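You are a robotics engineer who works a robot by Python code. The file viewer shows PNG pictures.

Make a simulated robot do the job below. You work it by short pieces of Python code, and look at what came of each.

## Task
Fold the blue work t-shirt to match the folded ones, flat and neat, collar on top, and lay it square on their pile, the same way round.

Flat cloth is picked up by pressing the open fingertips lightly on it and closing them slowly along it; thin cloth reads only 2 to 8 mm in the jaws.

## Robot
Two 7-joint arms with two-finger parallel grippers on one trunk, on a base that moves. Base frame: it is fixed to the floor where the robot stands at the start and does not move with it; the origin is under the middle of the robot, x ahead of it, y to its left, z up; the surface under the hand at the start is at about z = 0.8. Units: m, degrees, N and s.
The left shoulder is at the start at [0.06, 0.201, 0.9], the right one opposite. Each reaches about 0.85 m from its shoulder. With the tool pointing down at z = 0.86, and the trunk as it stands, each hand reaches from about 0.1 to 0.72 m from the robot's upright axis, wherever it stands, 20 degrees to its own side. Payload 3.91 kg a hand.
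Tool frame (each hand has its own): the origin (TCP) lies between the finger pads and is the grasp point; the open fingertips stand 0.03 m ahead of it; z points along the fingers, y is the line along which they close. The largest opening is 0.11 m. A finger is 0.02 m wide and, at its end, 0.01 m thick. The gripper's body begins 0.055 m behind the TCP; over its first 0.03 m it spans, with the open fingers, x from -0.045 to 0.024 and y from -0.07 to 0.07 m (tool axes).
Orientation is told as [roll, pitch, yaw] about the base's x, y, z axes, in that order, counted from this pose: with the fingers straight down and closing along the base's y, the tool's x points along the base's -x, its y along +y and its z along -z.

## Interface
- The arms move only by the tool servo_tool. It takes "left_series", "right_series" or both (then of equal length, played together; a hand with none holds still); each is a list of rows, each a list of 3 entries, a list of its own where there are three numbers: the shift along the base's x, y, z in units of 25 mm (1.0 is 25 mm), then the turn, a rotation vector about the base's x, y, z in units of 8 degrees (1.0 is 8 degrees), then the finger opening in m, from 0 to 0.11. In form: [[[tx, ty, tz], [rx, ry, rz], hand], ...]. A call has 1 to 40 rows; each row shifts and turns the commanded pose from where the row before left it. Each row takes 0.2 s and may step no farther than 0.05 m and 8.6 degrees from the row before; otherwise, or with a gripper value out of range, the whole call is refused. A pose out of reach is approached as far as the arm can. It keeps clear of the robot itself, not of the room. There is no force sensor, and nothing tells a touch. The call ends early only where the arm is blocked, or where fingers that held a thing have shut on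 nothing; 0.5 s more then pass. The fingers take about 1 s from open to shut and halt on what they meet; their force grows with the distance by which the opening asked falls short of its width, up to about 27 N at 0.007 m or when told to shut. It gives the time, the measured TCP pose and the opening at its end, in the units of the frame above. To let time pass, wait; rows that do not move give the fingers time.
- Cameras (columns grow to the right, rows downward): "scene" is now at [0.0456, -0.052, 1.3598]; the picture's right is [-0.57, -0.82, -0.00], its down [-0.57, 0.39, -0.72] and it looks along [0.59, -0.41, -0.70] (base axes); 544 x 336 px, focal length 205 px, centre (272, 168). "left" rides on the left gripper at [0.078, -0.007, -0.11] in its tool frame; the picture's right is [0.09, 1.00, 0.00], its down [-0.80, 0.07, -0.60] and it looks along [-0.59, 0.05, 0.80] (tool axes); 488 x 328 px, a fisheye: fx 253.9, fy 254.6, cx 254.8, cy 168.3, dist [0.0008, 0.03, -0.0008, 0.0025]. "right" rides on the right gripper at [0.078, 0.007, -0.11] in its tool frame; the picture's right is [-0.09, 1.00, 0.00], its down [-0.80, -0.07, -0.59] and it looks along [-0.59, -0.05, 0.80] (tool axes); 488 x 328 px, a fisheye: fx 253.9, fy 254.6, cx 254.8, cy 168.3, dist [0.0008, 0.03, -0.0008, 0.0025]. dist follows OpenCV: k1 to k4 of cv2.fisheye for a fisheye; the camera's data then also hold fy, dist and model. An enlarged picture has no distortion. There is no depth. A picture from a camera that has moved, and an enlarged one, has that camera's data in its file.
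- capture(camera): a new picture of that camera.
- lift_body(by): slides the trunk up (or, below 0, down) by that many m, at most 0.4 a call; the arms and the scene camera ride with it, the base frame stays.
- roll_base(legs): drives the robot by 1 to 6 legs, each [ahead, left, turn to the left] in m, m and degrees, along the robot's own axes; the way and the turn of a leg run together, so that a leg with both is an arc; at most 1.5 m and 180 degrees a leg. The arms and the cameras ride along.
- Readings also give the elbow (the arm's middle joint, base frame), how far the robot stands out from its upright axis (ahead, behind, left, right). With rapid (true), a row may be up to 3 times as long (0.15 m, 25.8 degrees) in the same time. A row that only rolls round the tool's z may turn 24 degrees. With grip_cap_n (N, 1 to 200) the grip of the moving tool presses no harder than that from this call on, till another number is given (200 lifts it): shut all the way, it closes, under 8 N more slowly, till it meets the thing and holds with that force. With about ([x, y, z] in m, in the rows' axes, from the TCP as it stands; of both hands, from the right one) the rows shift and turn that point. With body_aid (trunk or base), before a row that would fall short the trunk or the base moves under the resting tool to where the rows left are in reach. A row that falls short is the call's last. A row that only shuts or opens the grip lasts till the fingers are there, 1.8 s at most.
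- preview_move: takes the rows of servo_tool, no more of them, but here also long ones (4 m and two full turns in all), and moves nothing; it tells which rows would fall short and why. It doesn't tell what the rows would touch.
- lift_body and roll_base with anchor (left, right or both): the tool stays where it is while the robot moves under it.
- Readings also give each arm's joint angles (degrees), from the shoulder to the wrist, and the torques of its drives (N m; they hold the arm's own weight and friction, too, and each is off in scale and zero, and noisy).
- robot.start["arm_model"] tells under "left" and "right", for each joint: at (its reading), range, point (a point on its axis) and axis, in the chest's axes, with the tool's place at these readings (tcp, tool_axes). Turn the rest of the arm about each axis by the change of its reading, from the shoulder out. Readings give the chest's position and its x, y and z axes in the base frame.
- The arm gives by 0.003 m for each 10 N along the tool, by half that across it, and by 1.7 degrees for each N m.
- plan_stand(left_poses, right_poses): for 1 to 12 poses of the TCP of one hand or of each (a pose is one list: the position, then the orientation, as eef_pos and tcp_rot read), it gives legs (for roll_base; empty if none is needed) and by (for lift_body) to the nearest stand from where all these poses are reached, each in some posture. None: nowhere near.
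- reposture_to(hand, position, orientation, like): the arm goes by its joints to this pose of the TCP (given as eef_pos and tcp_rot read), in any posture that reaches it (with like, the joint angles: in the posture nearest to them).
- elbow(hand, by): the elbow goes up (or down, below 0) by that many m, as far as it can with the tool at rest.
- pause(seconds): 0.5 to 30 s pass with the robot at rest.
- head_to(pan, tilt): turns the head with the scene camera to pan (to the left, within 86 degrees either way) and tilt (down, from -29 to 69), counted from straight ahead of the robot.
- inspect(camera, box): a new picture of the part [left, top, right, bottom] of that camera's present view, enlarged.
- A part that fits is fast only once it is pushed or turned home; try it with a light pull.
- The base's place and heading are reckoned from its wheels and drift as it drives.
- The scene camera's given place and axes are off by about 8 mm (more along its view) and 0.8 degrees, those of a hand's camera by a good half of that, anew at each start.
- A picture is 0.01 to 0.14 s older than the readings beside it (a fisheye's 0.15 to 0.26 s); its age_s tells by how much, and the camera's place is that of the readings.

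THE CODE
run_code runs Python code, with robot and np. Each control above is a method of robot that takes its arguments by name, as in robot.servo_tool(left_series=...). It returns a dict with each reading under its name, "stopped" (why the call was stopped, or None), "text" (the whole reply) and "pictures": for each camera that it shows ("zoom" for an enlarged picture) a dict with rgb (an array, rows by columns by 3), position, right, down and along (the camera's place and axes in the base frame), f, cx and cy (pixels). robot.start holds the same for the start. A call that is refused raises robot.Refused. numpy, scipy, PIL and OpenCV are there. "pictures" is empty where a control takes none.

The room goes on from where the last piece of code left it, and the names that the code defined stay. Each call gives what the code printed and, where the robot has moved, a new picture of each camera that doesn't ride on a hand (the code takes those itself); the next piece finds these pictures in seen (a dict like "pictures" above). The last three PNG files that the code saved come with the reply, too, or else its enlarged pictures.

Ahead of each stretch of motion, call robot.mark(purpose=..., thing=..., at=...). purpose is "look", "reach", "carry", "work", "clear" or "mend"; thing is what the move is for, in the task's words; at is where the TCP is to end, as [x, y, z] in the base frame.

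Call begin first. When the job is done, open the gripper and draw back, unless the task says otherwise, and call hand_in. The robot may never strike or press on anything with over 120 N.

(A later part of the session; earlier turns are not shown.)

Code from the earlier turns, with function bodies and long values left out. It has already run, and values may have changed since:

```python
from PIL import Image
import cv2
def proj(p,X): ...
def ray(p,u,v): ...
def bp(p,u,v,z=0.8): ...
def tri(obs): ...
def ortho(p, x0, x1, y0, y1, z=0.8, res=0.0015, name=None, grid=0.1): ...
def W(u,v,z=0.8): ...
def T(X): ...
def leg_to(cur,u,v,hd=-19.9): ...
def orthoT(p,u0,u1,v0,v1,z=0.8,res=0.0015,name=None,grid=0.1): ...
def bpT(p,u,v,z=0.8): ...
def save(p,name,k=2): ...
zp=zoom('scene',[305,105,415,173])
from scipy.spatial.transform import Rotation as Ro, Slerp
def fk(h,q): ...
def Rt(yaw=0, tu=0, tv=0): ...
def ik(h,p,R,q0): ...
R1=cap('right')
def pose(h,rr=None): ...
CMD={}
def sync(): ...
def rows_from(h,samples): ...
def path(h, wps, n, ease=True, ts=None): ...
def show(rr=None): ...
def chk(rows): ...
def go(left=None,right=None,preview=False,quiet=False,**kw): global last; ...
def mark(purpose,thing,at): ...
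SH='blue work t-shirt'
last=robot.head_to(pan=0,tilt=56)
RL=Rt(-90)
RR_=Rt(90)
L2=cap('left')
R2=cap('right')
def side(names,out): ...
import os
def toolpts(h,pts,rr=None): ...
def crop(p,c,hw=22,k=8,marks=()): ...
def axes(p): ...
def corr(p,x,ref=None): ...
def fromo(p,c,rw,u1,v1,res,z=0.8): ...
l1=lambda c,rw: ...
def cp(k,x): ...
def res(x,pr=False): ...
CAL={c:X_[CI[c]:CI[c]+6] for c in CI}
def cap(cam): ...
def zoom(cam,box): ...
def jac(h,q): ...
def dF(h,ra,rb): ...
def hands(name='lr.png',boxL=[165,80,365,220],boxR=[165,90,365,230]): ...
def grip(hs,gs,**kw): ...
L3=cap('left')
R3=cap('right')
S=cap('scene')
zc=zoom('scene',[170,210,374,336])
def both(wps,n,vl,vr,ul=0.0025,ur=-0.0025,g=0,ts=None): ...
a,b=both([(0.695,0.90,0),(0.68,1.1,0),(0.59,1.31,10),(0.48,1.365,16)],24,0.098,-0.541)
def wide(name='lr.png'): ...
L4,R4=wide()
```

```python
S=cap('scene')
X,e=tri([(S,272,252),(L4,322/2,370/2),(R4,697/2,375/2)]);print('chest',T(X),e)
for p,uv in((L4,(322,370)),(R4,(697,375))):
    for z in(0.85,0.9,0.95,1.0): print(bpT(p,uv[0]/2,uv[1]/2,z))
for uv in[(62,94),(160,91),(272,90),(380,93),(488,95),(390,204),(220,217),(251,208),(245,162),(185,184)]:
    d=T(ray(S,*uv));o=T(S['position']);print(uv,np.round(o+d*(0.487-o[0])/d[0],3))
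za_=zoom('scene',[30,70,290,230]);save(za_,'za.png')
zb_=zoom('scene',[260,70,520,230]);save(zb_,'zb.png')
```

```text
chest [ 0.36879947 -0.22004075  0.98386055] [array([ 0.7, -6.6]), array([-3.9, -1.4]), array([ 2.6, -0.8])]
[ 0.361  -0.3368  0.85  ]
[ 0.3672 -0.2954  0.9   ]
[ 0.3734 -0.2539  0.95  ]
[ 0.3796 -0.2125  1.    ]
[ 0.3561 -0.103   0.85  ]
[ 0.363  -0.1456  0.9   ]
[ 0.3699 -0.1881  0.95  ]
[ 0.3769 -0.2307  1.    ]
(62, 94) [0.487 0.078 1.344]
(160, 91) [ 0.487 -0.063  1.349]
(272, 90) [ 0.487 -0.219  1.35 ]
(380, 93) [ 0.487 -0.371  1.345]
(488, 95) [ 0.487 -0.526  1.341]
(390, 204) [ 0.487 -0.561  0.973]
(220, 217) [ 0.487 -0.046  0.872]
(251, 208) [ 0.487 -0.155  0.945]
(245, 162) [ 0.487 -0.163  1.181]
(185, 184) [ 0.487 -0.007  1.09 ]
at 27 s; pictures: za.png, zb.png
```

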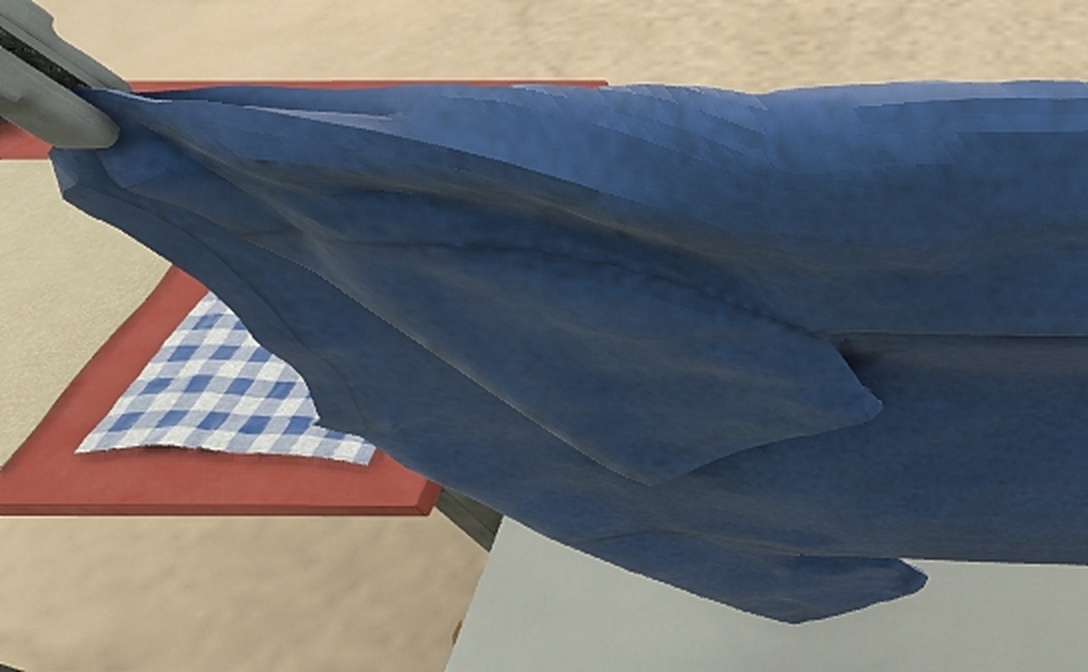

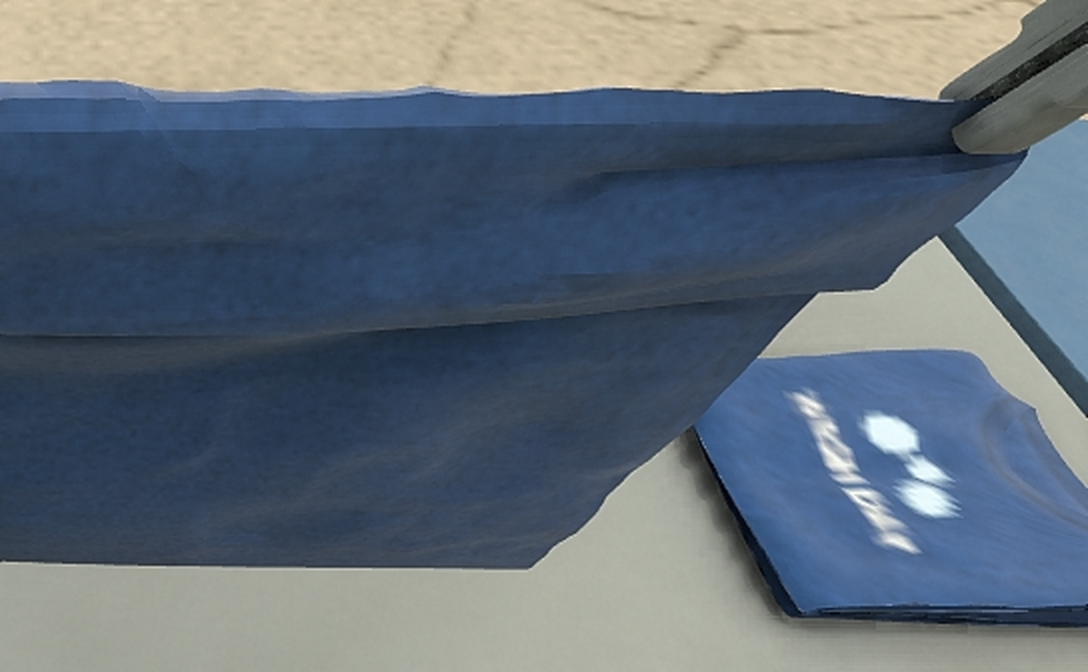

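```python
a,b=both([(0.425,1.355,16),(0.408,1.30,13),(0.412,1.22,9)],14,0.098,-0.541,ts=[0,0.4,0.68,1])
go(a,b,preview=True)
mark('work',SH,(0.935,0.098,0.85))
go(a,b)
L5,R5=wide()
a,b=both([(0.53,1.10,5),(0.72,0.95,7),(0.87,0.872,14),(0.935,0.85,20)],26,0.098,-0.541)
go(a,b,preview=True)
```

```text
{'left_series': (np.float64(0.0214), np.float64(1.04)), 'right_series': (np.float64(0.0214), np.float64(1.04))}
every row is in reach
left [0.4133 0.0994 1.2219] cmd [0.4145 0.098  1.22  ] rot err 0.5 w 0.004 q [0.3, -31.2, 0.6, 107.1, -19.3, 94.1, -94.3] tq [1.21, 0.57, 3.19, -8.03, -0.12, -0.43, -0.06]
right [ 0.4081 -0.5397  1.221 ] cmd [ 0.4095 -0.541   1.22  ] rot err 0.5 w 0.0043 q [5.6, -31.7, 4.0, 107.9, -17.0, 93.2, -96.6] tq [1.02, 0.96, 1.8, -6.84, -0.3, -0.23, 0.03]
stopped None clock 31.1 base [0.1026, -0.2761, -20.3] chest [0.1037, -0.274, 1.0805]
{'left_series': (np.float64(0.0272), np.float64(2.36)), 'right_series': (np.float64(0.0272), np.float64(2.36))}
every row is in reach
at 31 s; pictures: scene, lr.png
```

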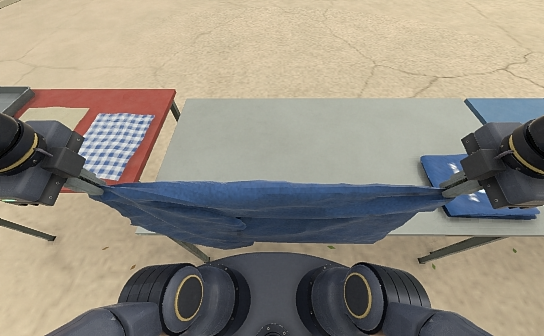

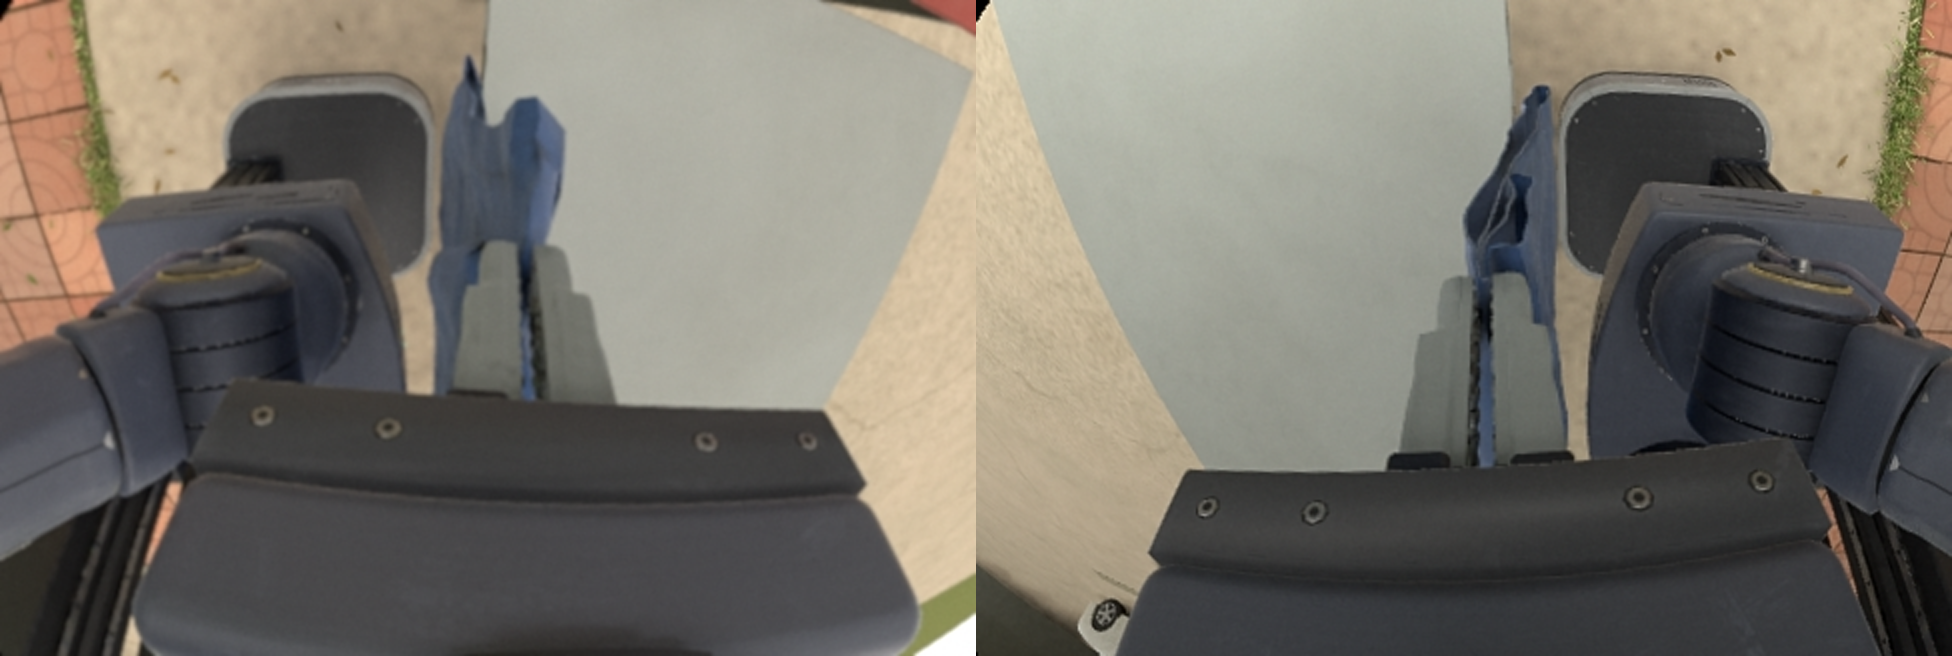

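```python
go(a,b)
L6,R6=wide()
def top(name='o1.png',box=[130,85,414,260],z=0.803,lim=(0.35,1.1,-0.7,0.3),res=0.001):
    p=zoom('scene',box); orthoT(p,*lim,z=z,res=res,name=name,grid=0.05); return p
zs=top();save(zs,'zs.png')
```

```text
left [0.9372 0.0995 0.8517] cmd [0.9375 0.098  0.85  ] rot err 0.2 w 0.004 q [11.7, 73.5, -1.1, 32.4, -16.9, 50.8, -97.0] tq [-8.51, -14.84, 1.69, -8.91, -0.01, -0.52, -0.05]
right [ 0.9315 -0.5393  0.8514] cmd [ 0.9325 -0.541   0.85  ] rot err 0.3 w 0.0043 q [11.7, 72.6, 2.8, 35.1, -22.3, 49.8, -94.5] tq [-6.51, -21.75, 0.98, -6.34, -0.26, -0.55, 0.06]
stopped None clock 38.0 base [0.1026, -0.2761, -20.3] chest [0.1071, -0.2753, 1.0805]
at 38 s; pictures: scene, lr.png, o1.png, zs.png
```

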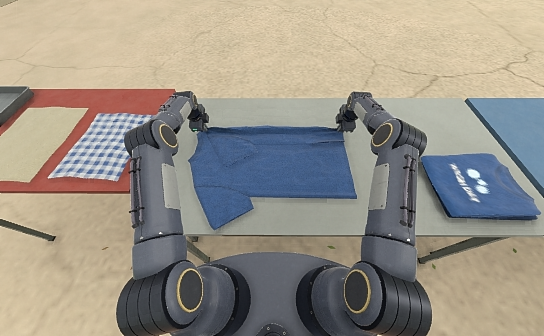

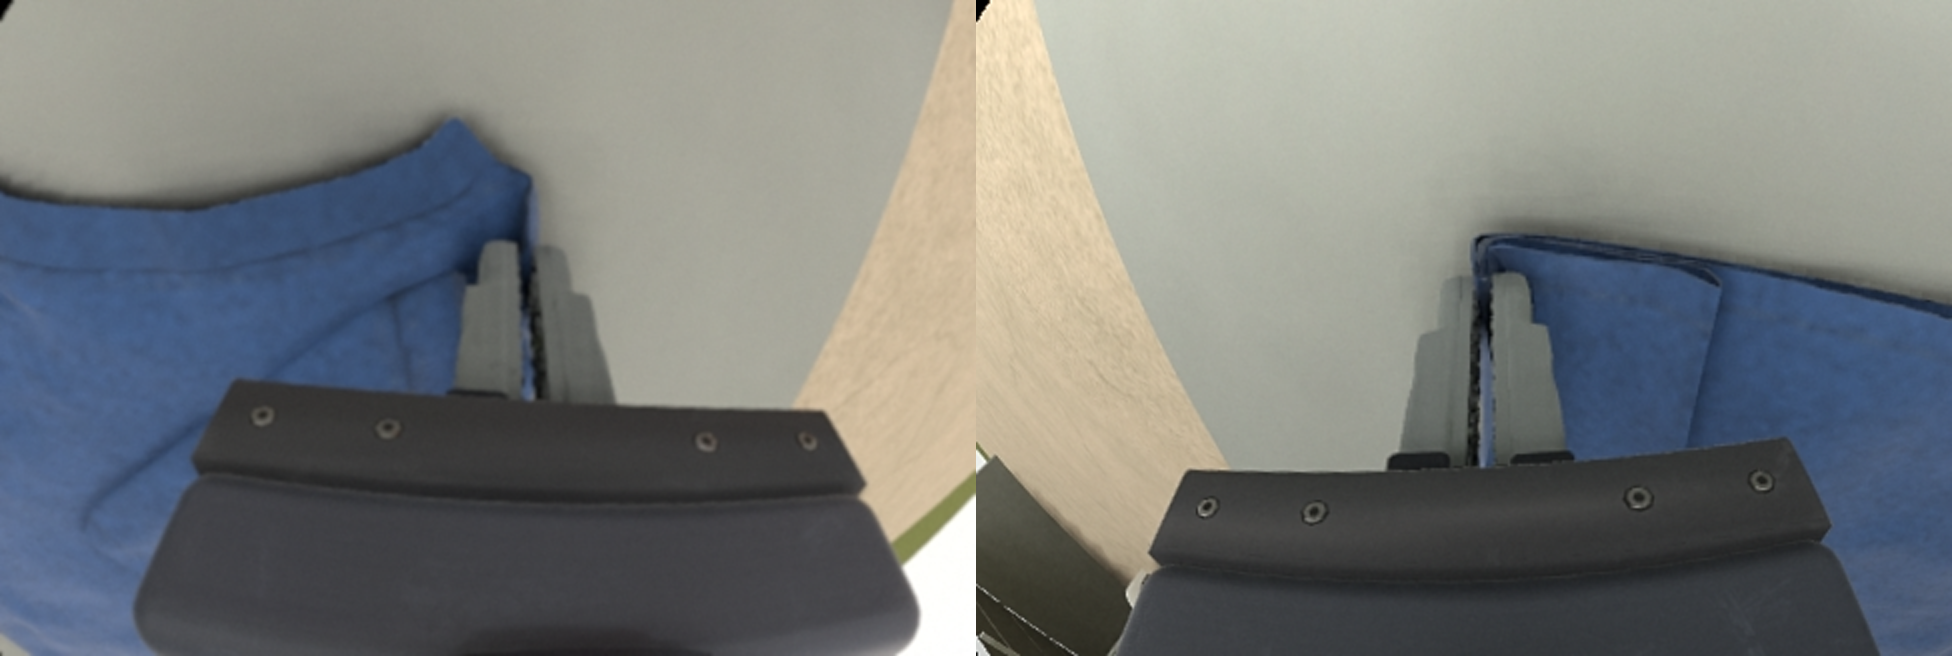

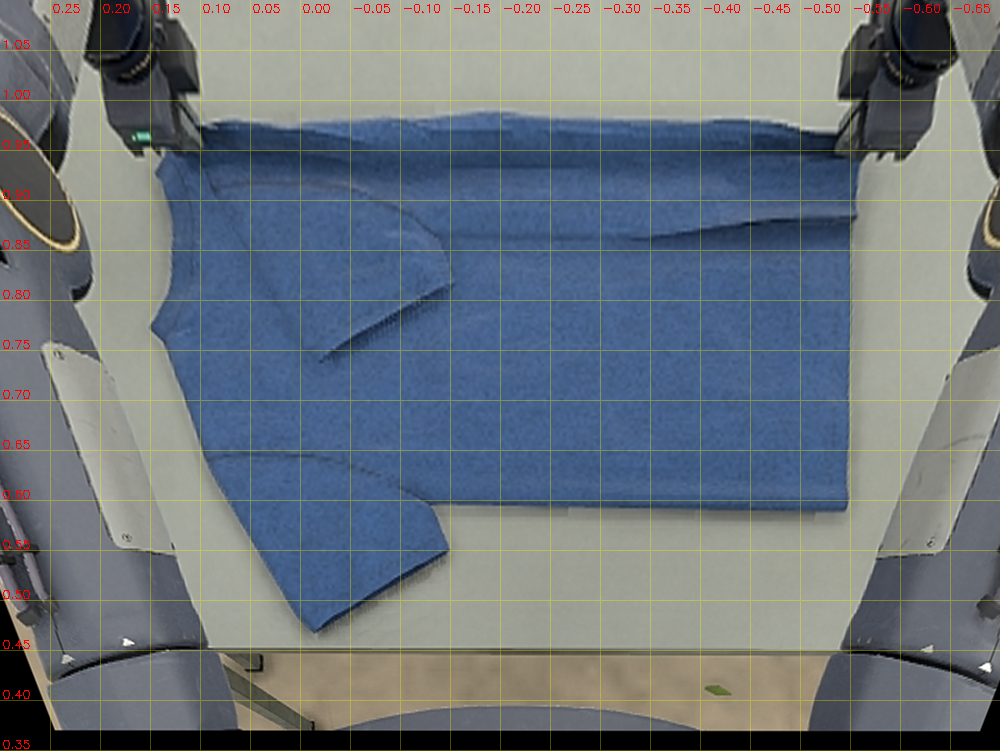

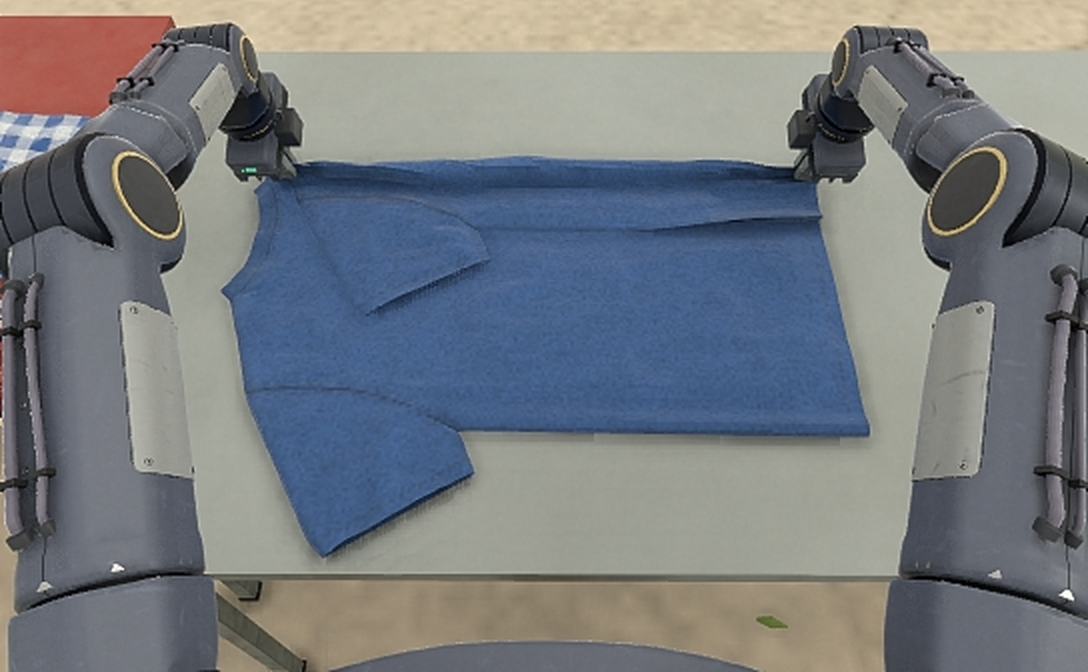

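```python
mark('clear',SH,(0.93,0.098,0.92))
def seq(h,pts): return [(np.array(p,float),R,g) for p,R,g in pts]
a=[];b=[]
for du,dz,g in[(0.002,0.0,0.015),(0.005,0.002,0.03),(0.008,0.004,0.045),(0.008,0.006,0.055),(0.008,0.01,0.055),(0.006,0.025,0.055),(0.0,0.05,0.055),(-0.01,0.07,0.055)]:
    a.append((CMD['left'][0]+[du,0,dz],CMD['left'][1],g)); b.append((CMD['right'][0]+[du,0,dz],CMD['right'][1],g))
go(a,b)
wide()
zs=top();save(zs,'zs.png')
```

```text
left [0.9264 0.1    0.9218] cmd [0.9275 0.098  0.92  ] rot err 0.2 w 0.0551 q [9.6, 64.6, -1.3, 38.0, -17.1, 54.7, -96.0] tq [-8.89, -14.15, 3.0, -8.66, 0.17, -0.47, -0.07]
right [ 0.9215 -0.5398  0.9217] cmd [ 0.9225 -0.541   0.92  ] rot err 0.2 w 0.0547 q [9.7, 64.1, 2.9, 39.9, -22.2, 54.2, -93.5] tq [-6.71, -19.67, 1.97, -6.32, 0.09, -0.28, -0.04]
stopped None clock 40.4 base [0.1026, -0.2761, -20.3] chest [0.1068, -0.2752, 1.0804]
at 40 s; pictures: scene, lr.png, o1.png, zs.png
```

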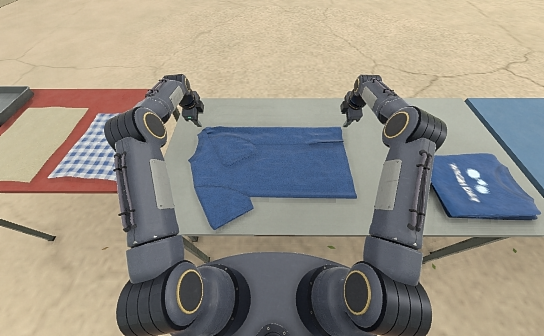

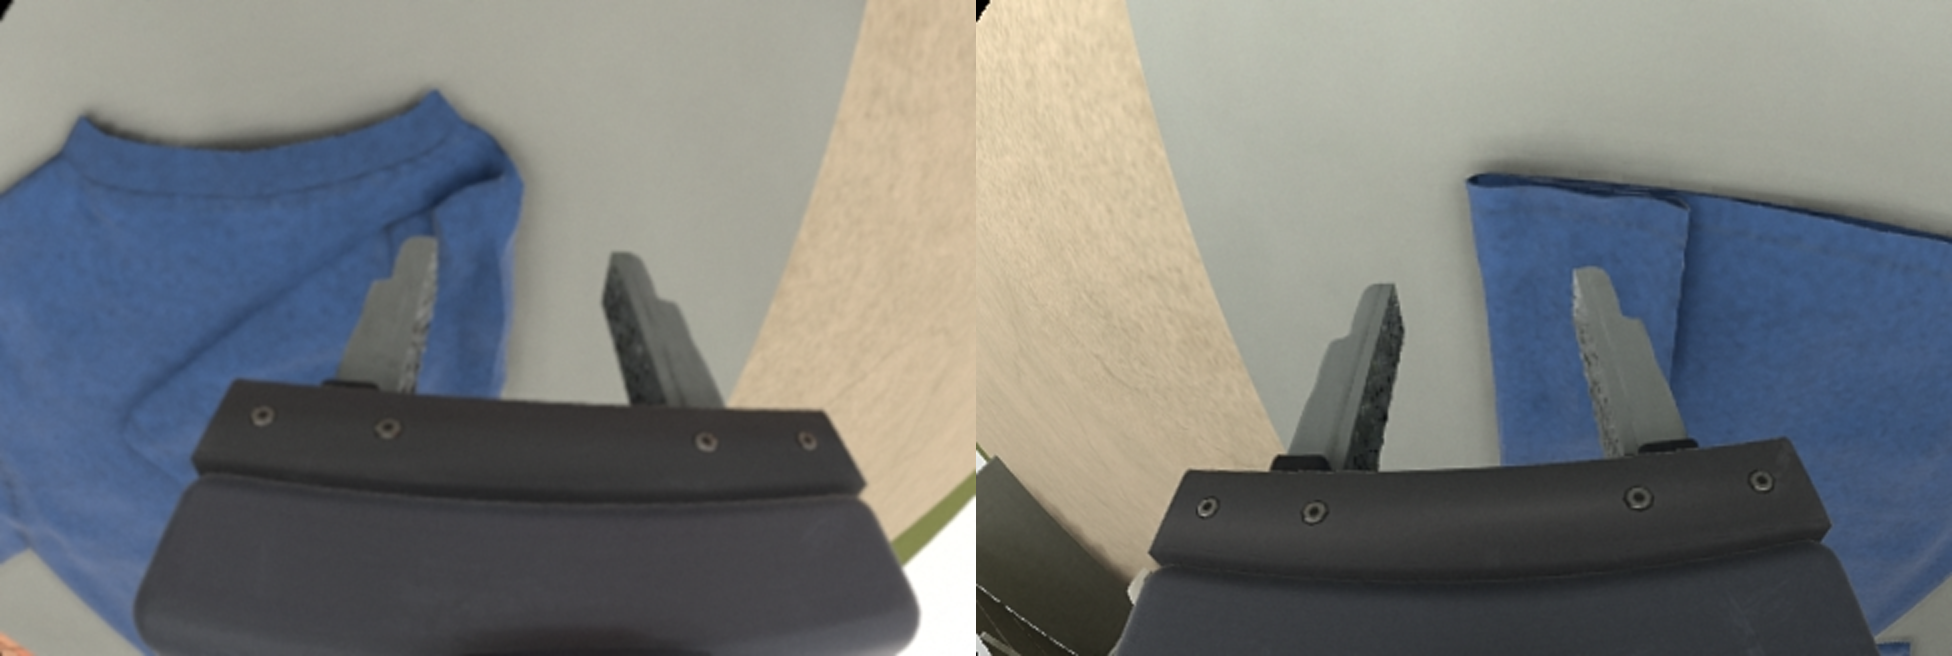

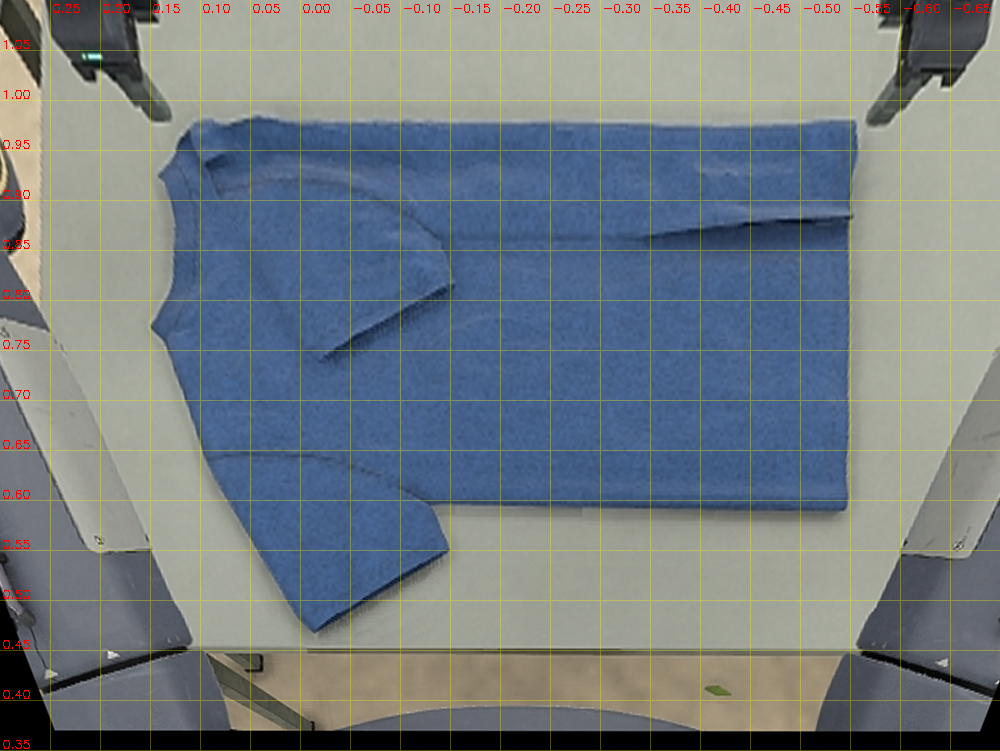

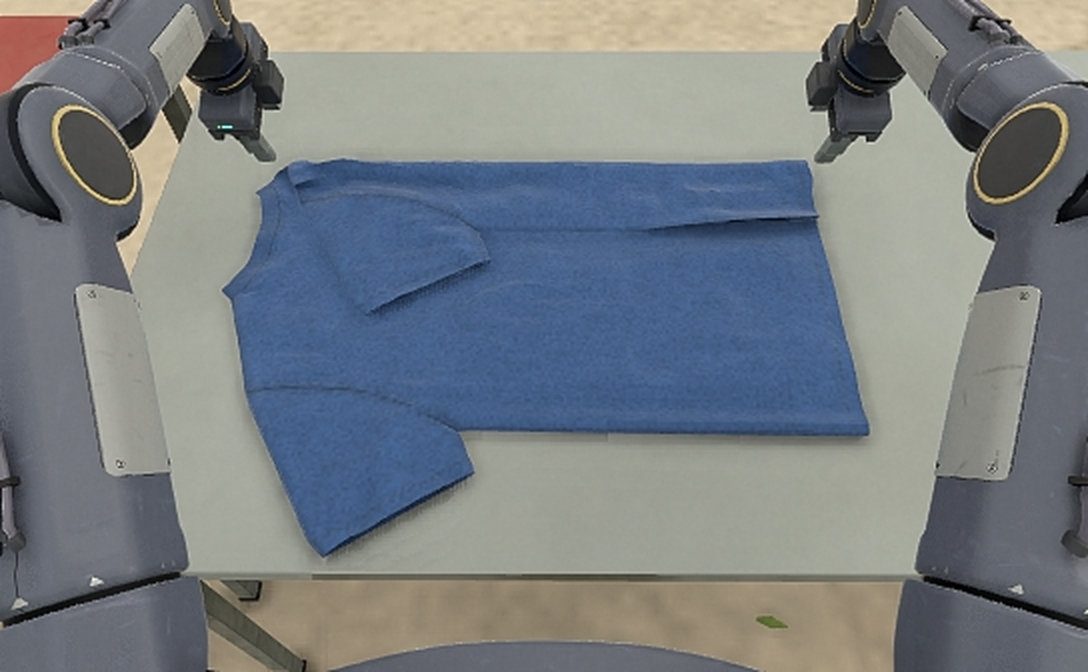

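```python
zpc=corr(zp,CAL['scene']);R1c=corr(R1,CAL['right'])
for n,o in {'big':[(zpc,463,265),(R1c,142,364),(zb_,890,433)],'med':[(zpc,584,343),(R1c,113,303),(zb_,928,500)],'colfar':[(zpc,622,143),(R1c,66,385),(zb_,1035,407)],'NL':[(zpc,540,630),(R1c,212,160),(zb_,800,610)]}.items():
    X,e=tri([(p,u/2,v/2) for p,u,v in o]);print(n,np.round(T(X),4),e)
orthoT(zpc,0.45,0.9,-1.25,-0.78,z=0.828,res=0.0007,name='o2.png',grid=0.05)
zq=zoom('scene',[410,140,544,230]);save(zq,'zq.png')
orthoT(zq,0.45,0.9,-1.25,-0.78,z=0.828,res=0.0007,name='o3.png',grid=0.05)
side(['o2.png','o3.png'],'oo.png');os.remove('o2.png');os.remove('o3.png')
for n,uv in dict(cuffTop=(324,556),cuffLow=(473,474),armpit=(460,431),hemN=(869,436),shN=(251,391),colN=(222,290),colF=(256,191),hemF=(807,160),Nseam=(818,216)).items(): print(n,bpT(zs,uv[0]/2,uv[1]/2,0.802))
```

```text
big [ 0.6862 -1.0273  0.8273] [array([0.3, 0.6]), array([-0.5,  0.9]), array([-0.7,  0.5])]
med [ 0.6079 -1.0092  0.8374] [array([0.8, 0. ]), array([-0.7,  0.7]), array([-1.3,  0.4])]
colfar [ 0.7346 -1.2259  0.799 ] [array([1.3, 3.2]), array([-0.2,  2.4]), array([-0.4,  1. ])]
NL [ 0.5082 -0.8536  0.8279] [array([-2.4, -0.5]), array([-0.9, -0.5]), array([0.1, 0.2])]
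cuffTop [ 0.4683 -0.0151  0.802 ]
cuffLow [ 0.5487 -0.1486  0.802 ]
armpit [ 0.5952 -0.1331  0.802 ]
hemN [ 0.5891 -0.5462  0.802 ]
shN [0.6417 0.0885 0.802 ]
colN [0.7731 0.1491 0.802 ]
colF [0.9268 0.1419 0.802 ]
hemF [ 0.9799 -0.5577  0.802 ]
Nseam [ 0.884 -0.553  0.802]
at 40 s; pictures: zq.png, oo.png
```

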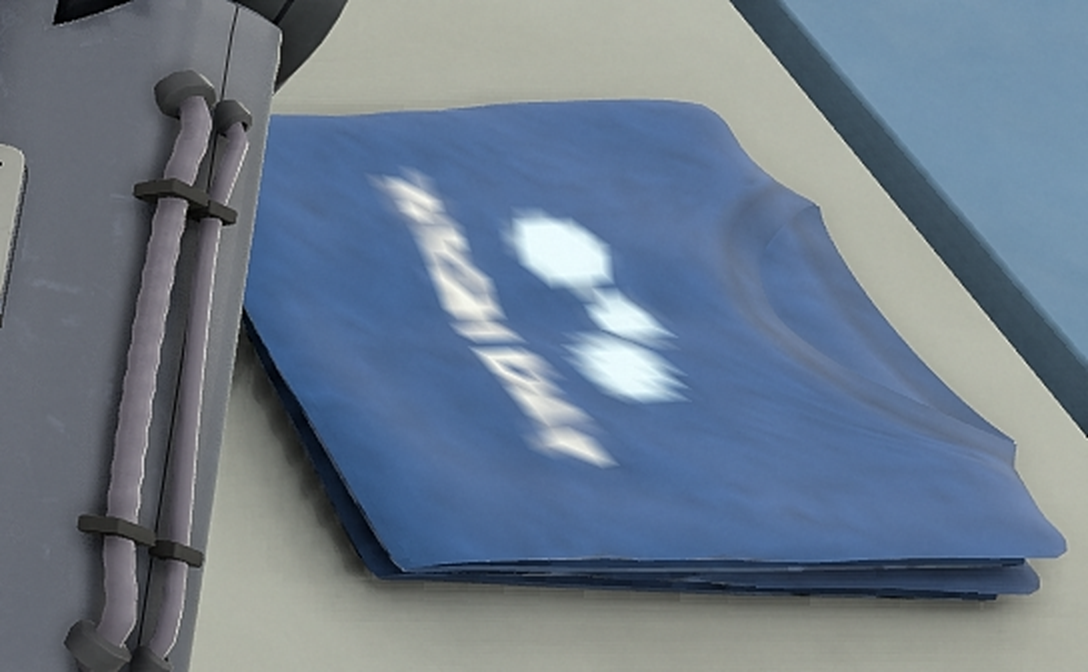

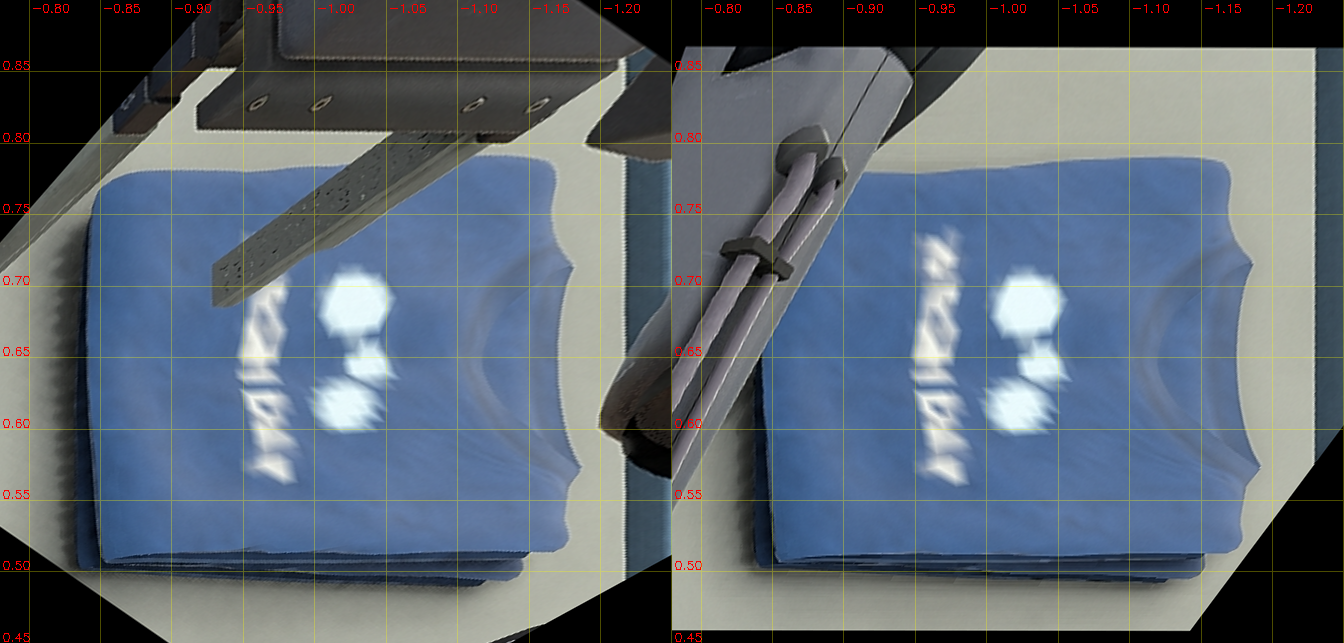

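```python
mark('reach',SH,(0.506,-0.021,0.829))
a=path('left',[((0.62,-0.0,0.91),Rt(-90,4),0.04),((0.507,-0.021,0.86),RL,0.038)],14)
b=path('right',[((0.70,-0.533,0.905),Rt(90,4),0.04),((0.615,-0.529,0.86),RR_,0.038)],14)
go(a,b,preview=True);go(a,b)
def handortho(pl,pr,cl,cr,hw=0.1,z=0.802,name='oo.png',zr=None):
    ims=[]
    for p,c,h,zz in((pl,cl,'left',z),(pr,cr,'right',zr or z)):
        res=hw*2/700
        orthoT(p,c[0]-hw,c[0]+hw,c[1]-hw,c[1]+hw,z=zz,res=res,name='t.png',grid=0.02); im=np.array(Image.open('t.png'));os.remove('t.png')
        pp,R=pose(h); w=last[h+'_gripper_width']/2
        for s in(-1,1):
            q=np.array([pp+R@np.array([x,s*(w+t),0.03]) for x,t in((-0.01,0),(0.01,0),(0.01,0.01),(-0.01,0.01))])
            cv2.polylines(im,[np.c_[(c[1]+hw-q[:,1])/res,(c[0]+hw-q[:,0])/res].astype(np.int32)],True,(255,0,0),1)
        ims.append(im[:700,:700])
    Image.fromarray(np.hstack(ims)).save(name)
L7,R7=wide()
handortho(L7,R7,(0.52,-0.02),(0.62,-0.53))
```

```text
{'left_series': (np.float64(0.0389), np.float64(1.85)), 'right_series': (np.float64(0.0278), np.float64(1.91))}
every row is in reach
left [ 0.5063 -0.0197  0.8616] cmd [ 0.507 -0.021  0.86 ] rot err 0.2 w 0.0371 q [-16.8, 32.6, -21.2, 134.6, -32.8, 16.4, -59.1] tq [-3.33, -5.97, 1.32, -1.93, 0.02, -0.23, -0.08]
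right [ 0.6128 -0.5279  0.8615] cmd [ 0.615 -0.529  0.86 ] rot err 0.4 w 0.0374 q [11.0, 35.1, -5.7, 109.5, -29.5, 33.2, -81.5] tq [-4.0, -13.05, 1.61, -3.22, -0.01, -0.01, 0.01]
stopped None clock 44.5 base [0.1026, -0.2761, -20.3] chest [0.1054, -0.2751, 1.0804]
at 44 s; pictures: scene, lr.png, oo.png
```

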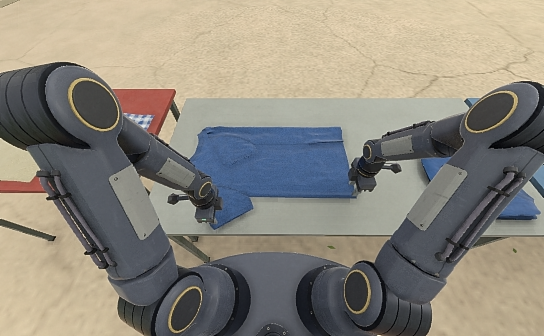

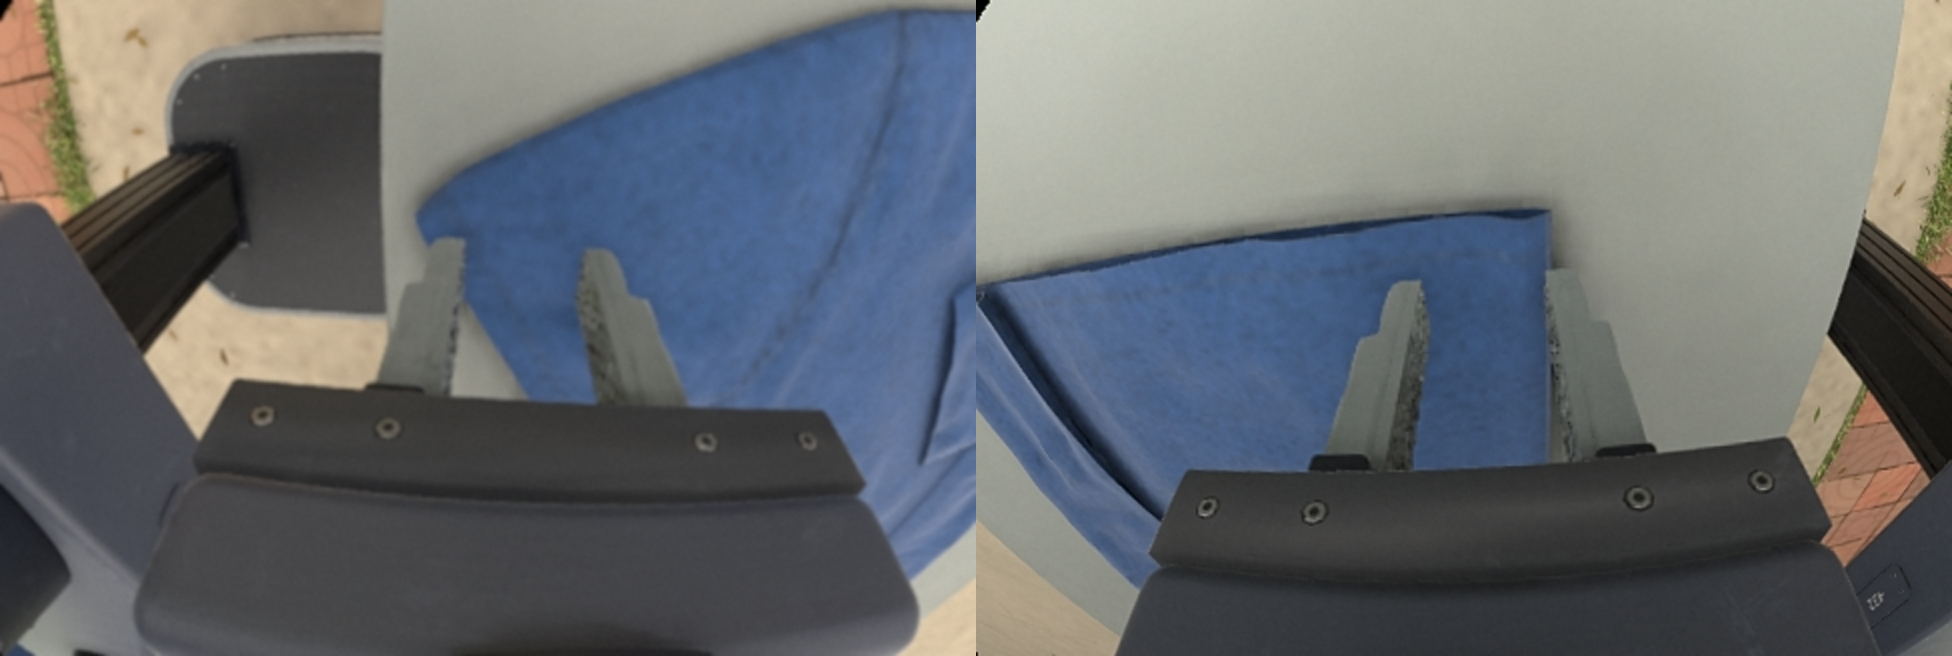

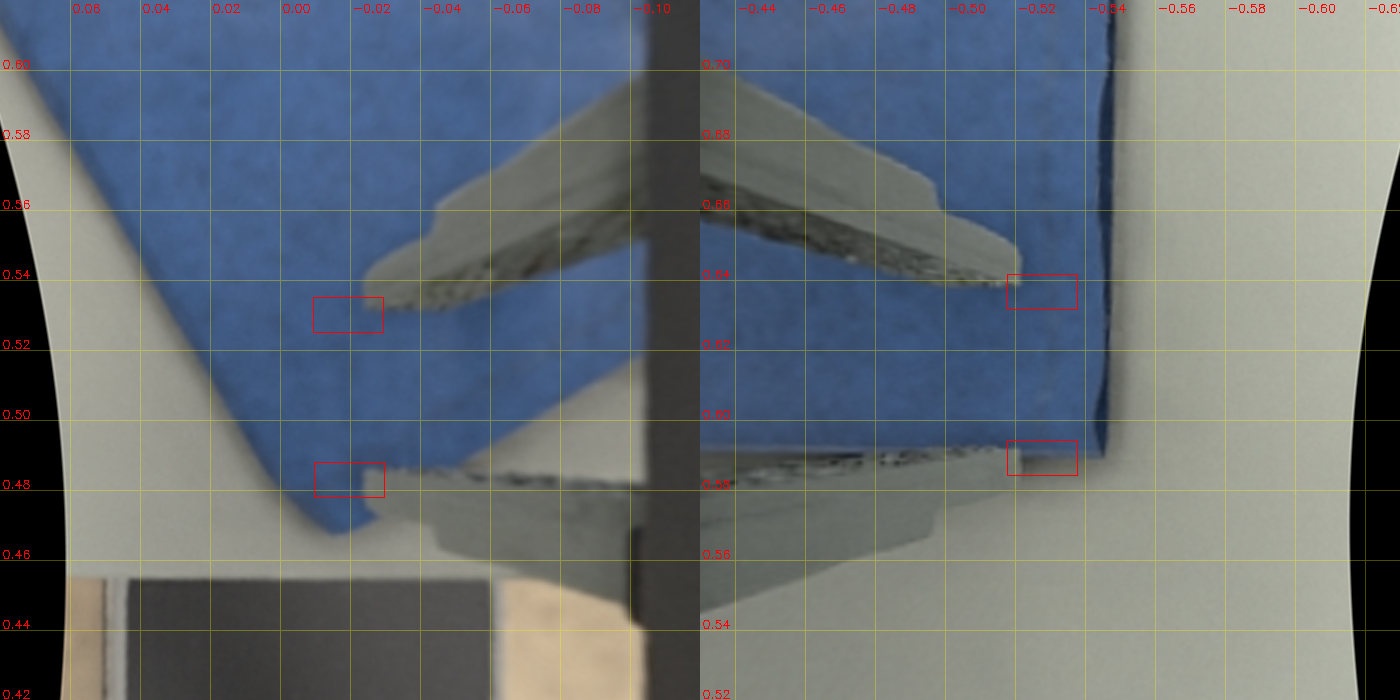

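```python
go(path('left',[((0.504,-0.019,0.828),RL,0.038)],5),path('right',[((0.618,-0.529,0.828),RR_,0.038)],5))
mark('work',SH,(0.52,-0.019,0.83))
def pinch(dirs,n=8,end=0.004):
    a={}
    for h,d in dirs.items():
        p,R,g0=CMD[h]; a[h]=[(p+np.array(d,float)*(g0-max(g,end))/2,R,g) for g in list(np.linspace(g0,0,n+1)[1:])+[0]]
    return go(**a)
pinch({'left':(0.9,0,0),'right':(0.9,0,0)})
hands();
```

```text
left [ 0.5034 -0.0179  0.8324] cmd [ 0.504 -0.019  0.828] rot err 0.0 w 0.0367 q [-16.4, 39.8, -23.6, 134.3, -34.5, 9.1, -57.6] tq [-2.88, -5.33, 1.64, -0.33, 0.15, -0.14, -0.08]
right [ 0.6157 -0.5281  0.8322] cmd [ 0.618 -0.529  0.828] rot err 0.4 w 0.0371 q [11.6, 40.0, -6.9, 108.4, -30.8, 29.1, -80.3] tq [-3.37, -11.14, 0.91, -2.41, -0.05, -0.05, 0.03]
stopped None clock 46.0 base [0.1026, -0.2761, -20.2] chest [0.1047, -0.2747, 1.0808]
left [ 0.5175 -0.0172  0.8324] cmd [ 0.5193 -0.019   0.828 ] rot err 0.2 w 0.0022 q [-13.9, 39.7, -21.0, 131.4, -34.0, 12.1, -58.7] tq [-3.42, -5.02, 1.16, -2.29, 0.06, -0.58, -0.05]
right [ 0.6308 -0.5276  0.8323] cmd [ 0.6333 -0.529   0.828 ] rot err 0.2 w 0.004 q [11.3, 41.4, -6.2, 105.1, -30.2, 31.3, -80.4] tq [-3.47, -11.38, 1.16, -2.86, -0.09, -0.33, 0.04]
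stopped None clock 52.6 base [0.1026, -0.2761, -20.3] chest [0.1044, -0.2747, 1.0805]
at 53 s; pictures: scene, lr.png
```

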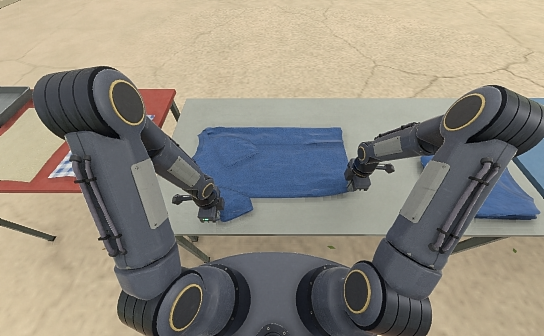

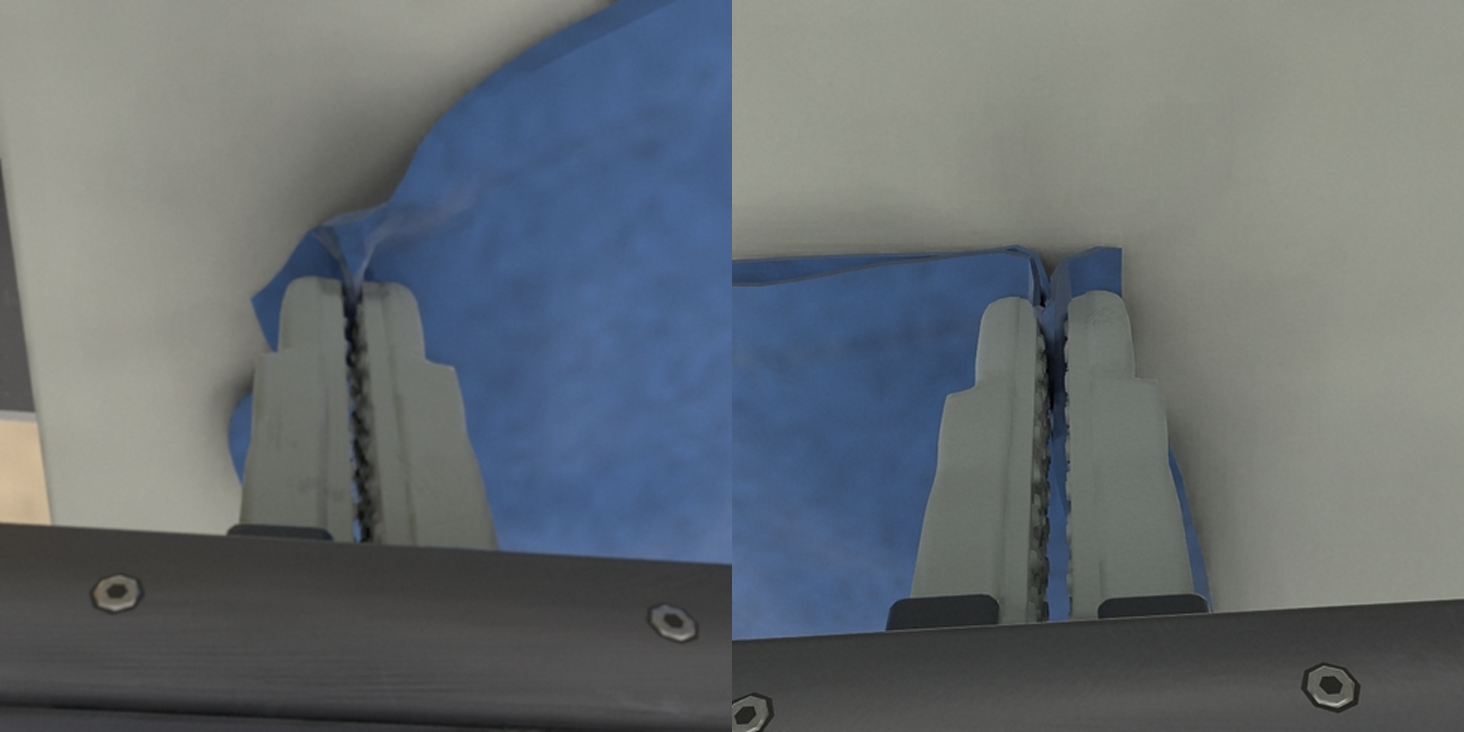

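```python
def arc(h,u1,H,zend,n,R_end,v1=None):
    p0,R0_,g=CMD[h]; vv=np.minimum(1,np.minimum(np.arange(1,n+1),np.arange(n,0,-1))/3.); t=np.cumsum(vv)/vv.sum()
    sl=Slerp([0,1],Ro.from_matrix([R0_,R_end])); out=[]
    for s in np.clip(t,0,1):
        c=(1-np.cos(np.pi*s))/2; c=0.8*c+0.2*s
        out.append((np.array([p0[0]+(u1-p0[0])*c,p0[1] if v1 is None else p0[1]+(v1-p0[1])*c,p0[2]+(zend-p0[2])*s+H*np.sin(np.pi*s)]),sl(s).as_matrix(),g))
    return out
a=arc('left',0.856,0.135,0.853,24,RL,-0.016); b=arc('right',0.752,0.05,0.85,24,Rt(90,-15),-0.531)
go(a,b,preview=True)
mark('work',SH,(0.856,-0.016,0.853))
go(a,b)
wide()
zs=top();save(zs,'zs.png')
```

```text
{'left_series': (np.float64(0.0225), np.float64(0.0)), 'right_series': (np.float64(0.0085), np.float64(0.68))}
every row is in reach
left [ 0.8549 -0.0147  0.8541] cmd [ 0.856 -0.016  0.853] rot err 0.1 w 0.0022 q [0.1, 69.7, -4.1, 45.4, -17.7, 65.3, -83.6] tq [-9.33, -14.0, 2.15, -7.29, 0.02, -0.22, -0.02]
right [ 0.7499 -0.5294  0.8514] cmd [ 0.752 -0.531  0.85 ] rot err 0.3 w 0.0036 q [10.4, 60.0, -0.9, 61.1, -22.4, 71.6, -89.2] tq [-5.84, -18.62, 1.64, -4.95, -0.08, 0.31, 0.05]
stopped None clock 58.5 base [0.1026, -0.2761, -20.3] chest [0.1067, -0.2755, 1.0804]
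at 59 s; pictures: scene, lr.png, o1.png, zs.png
```

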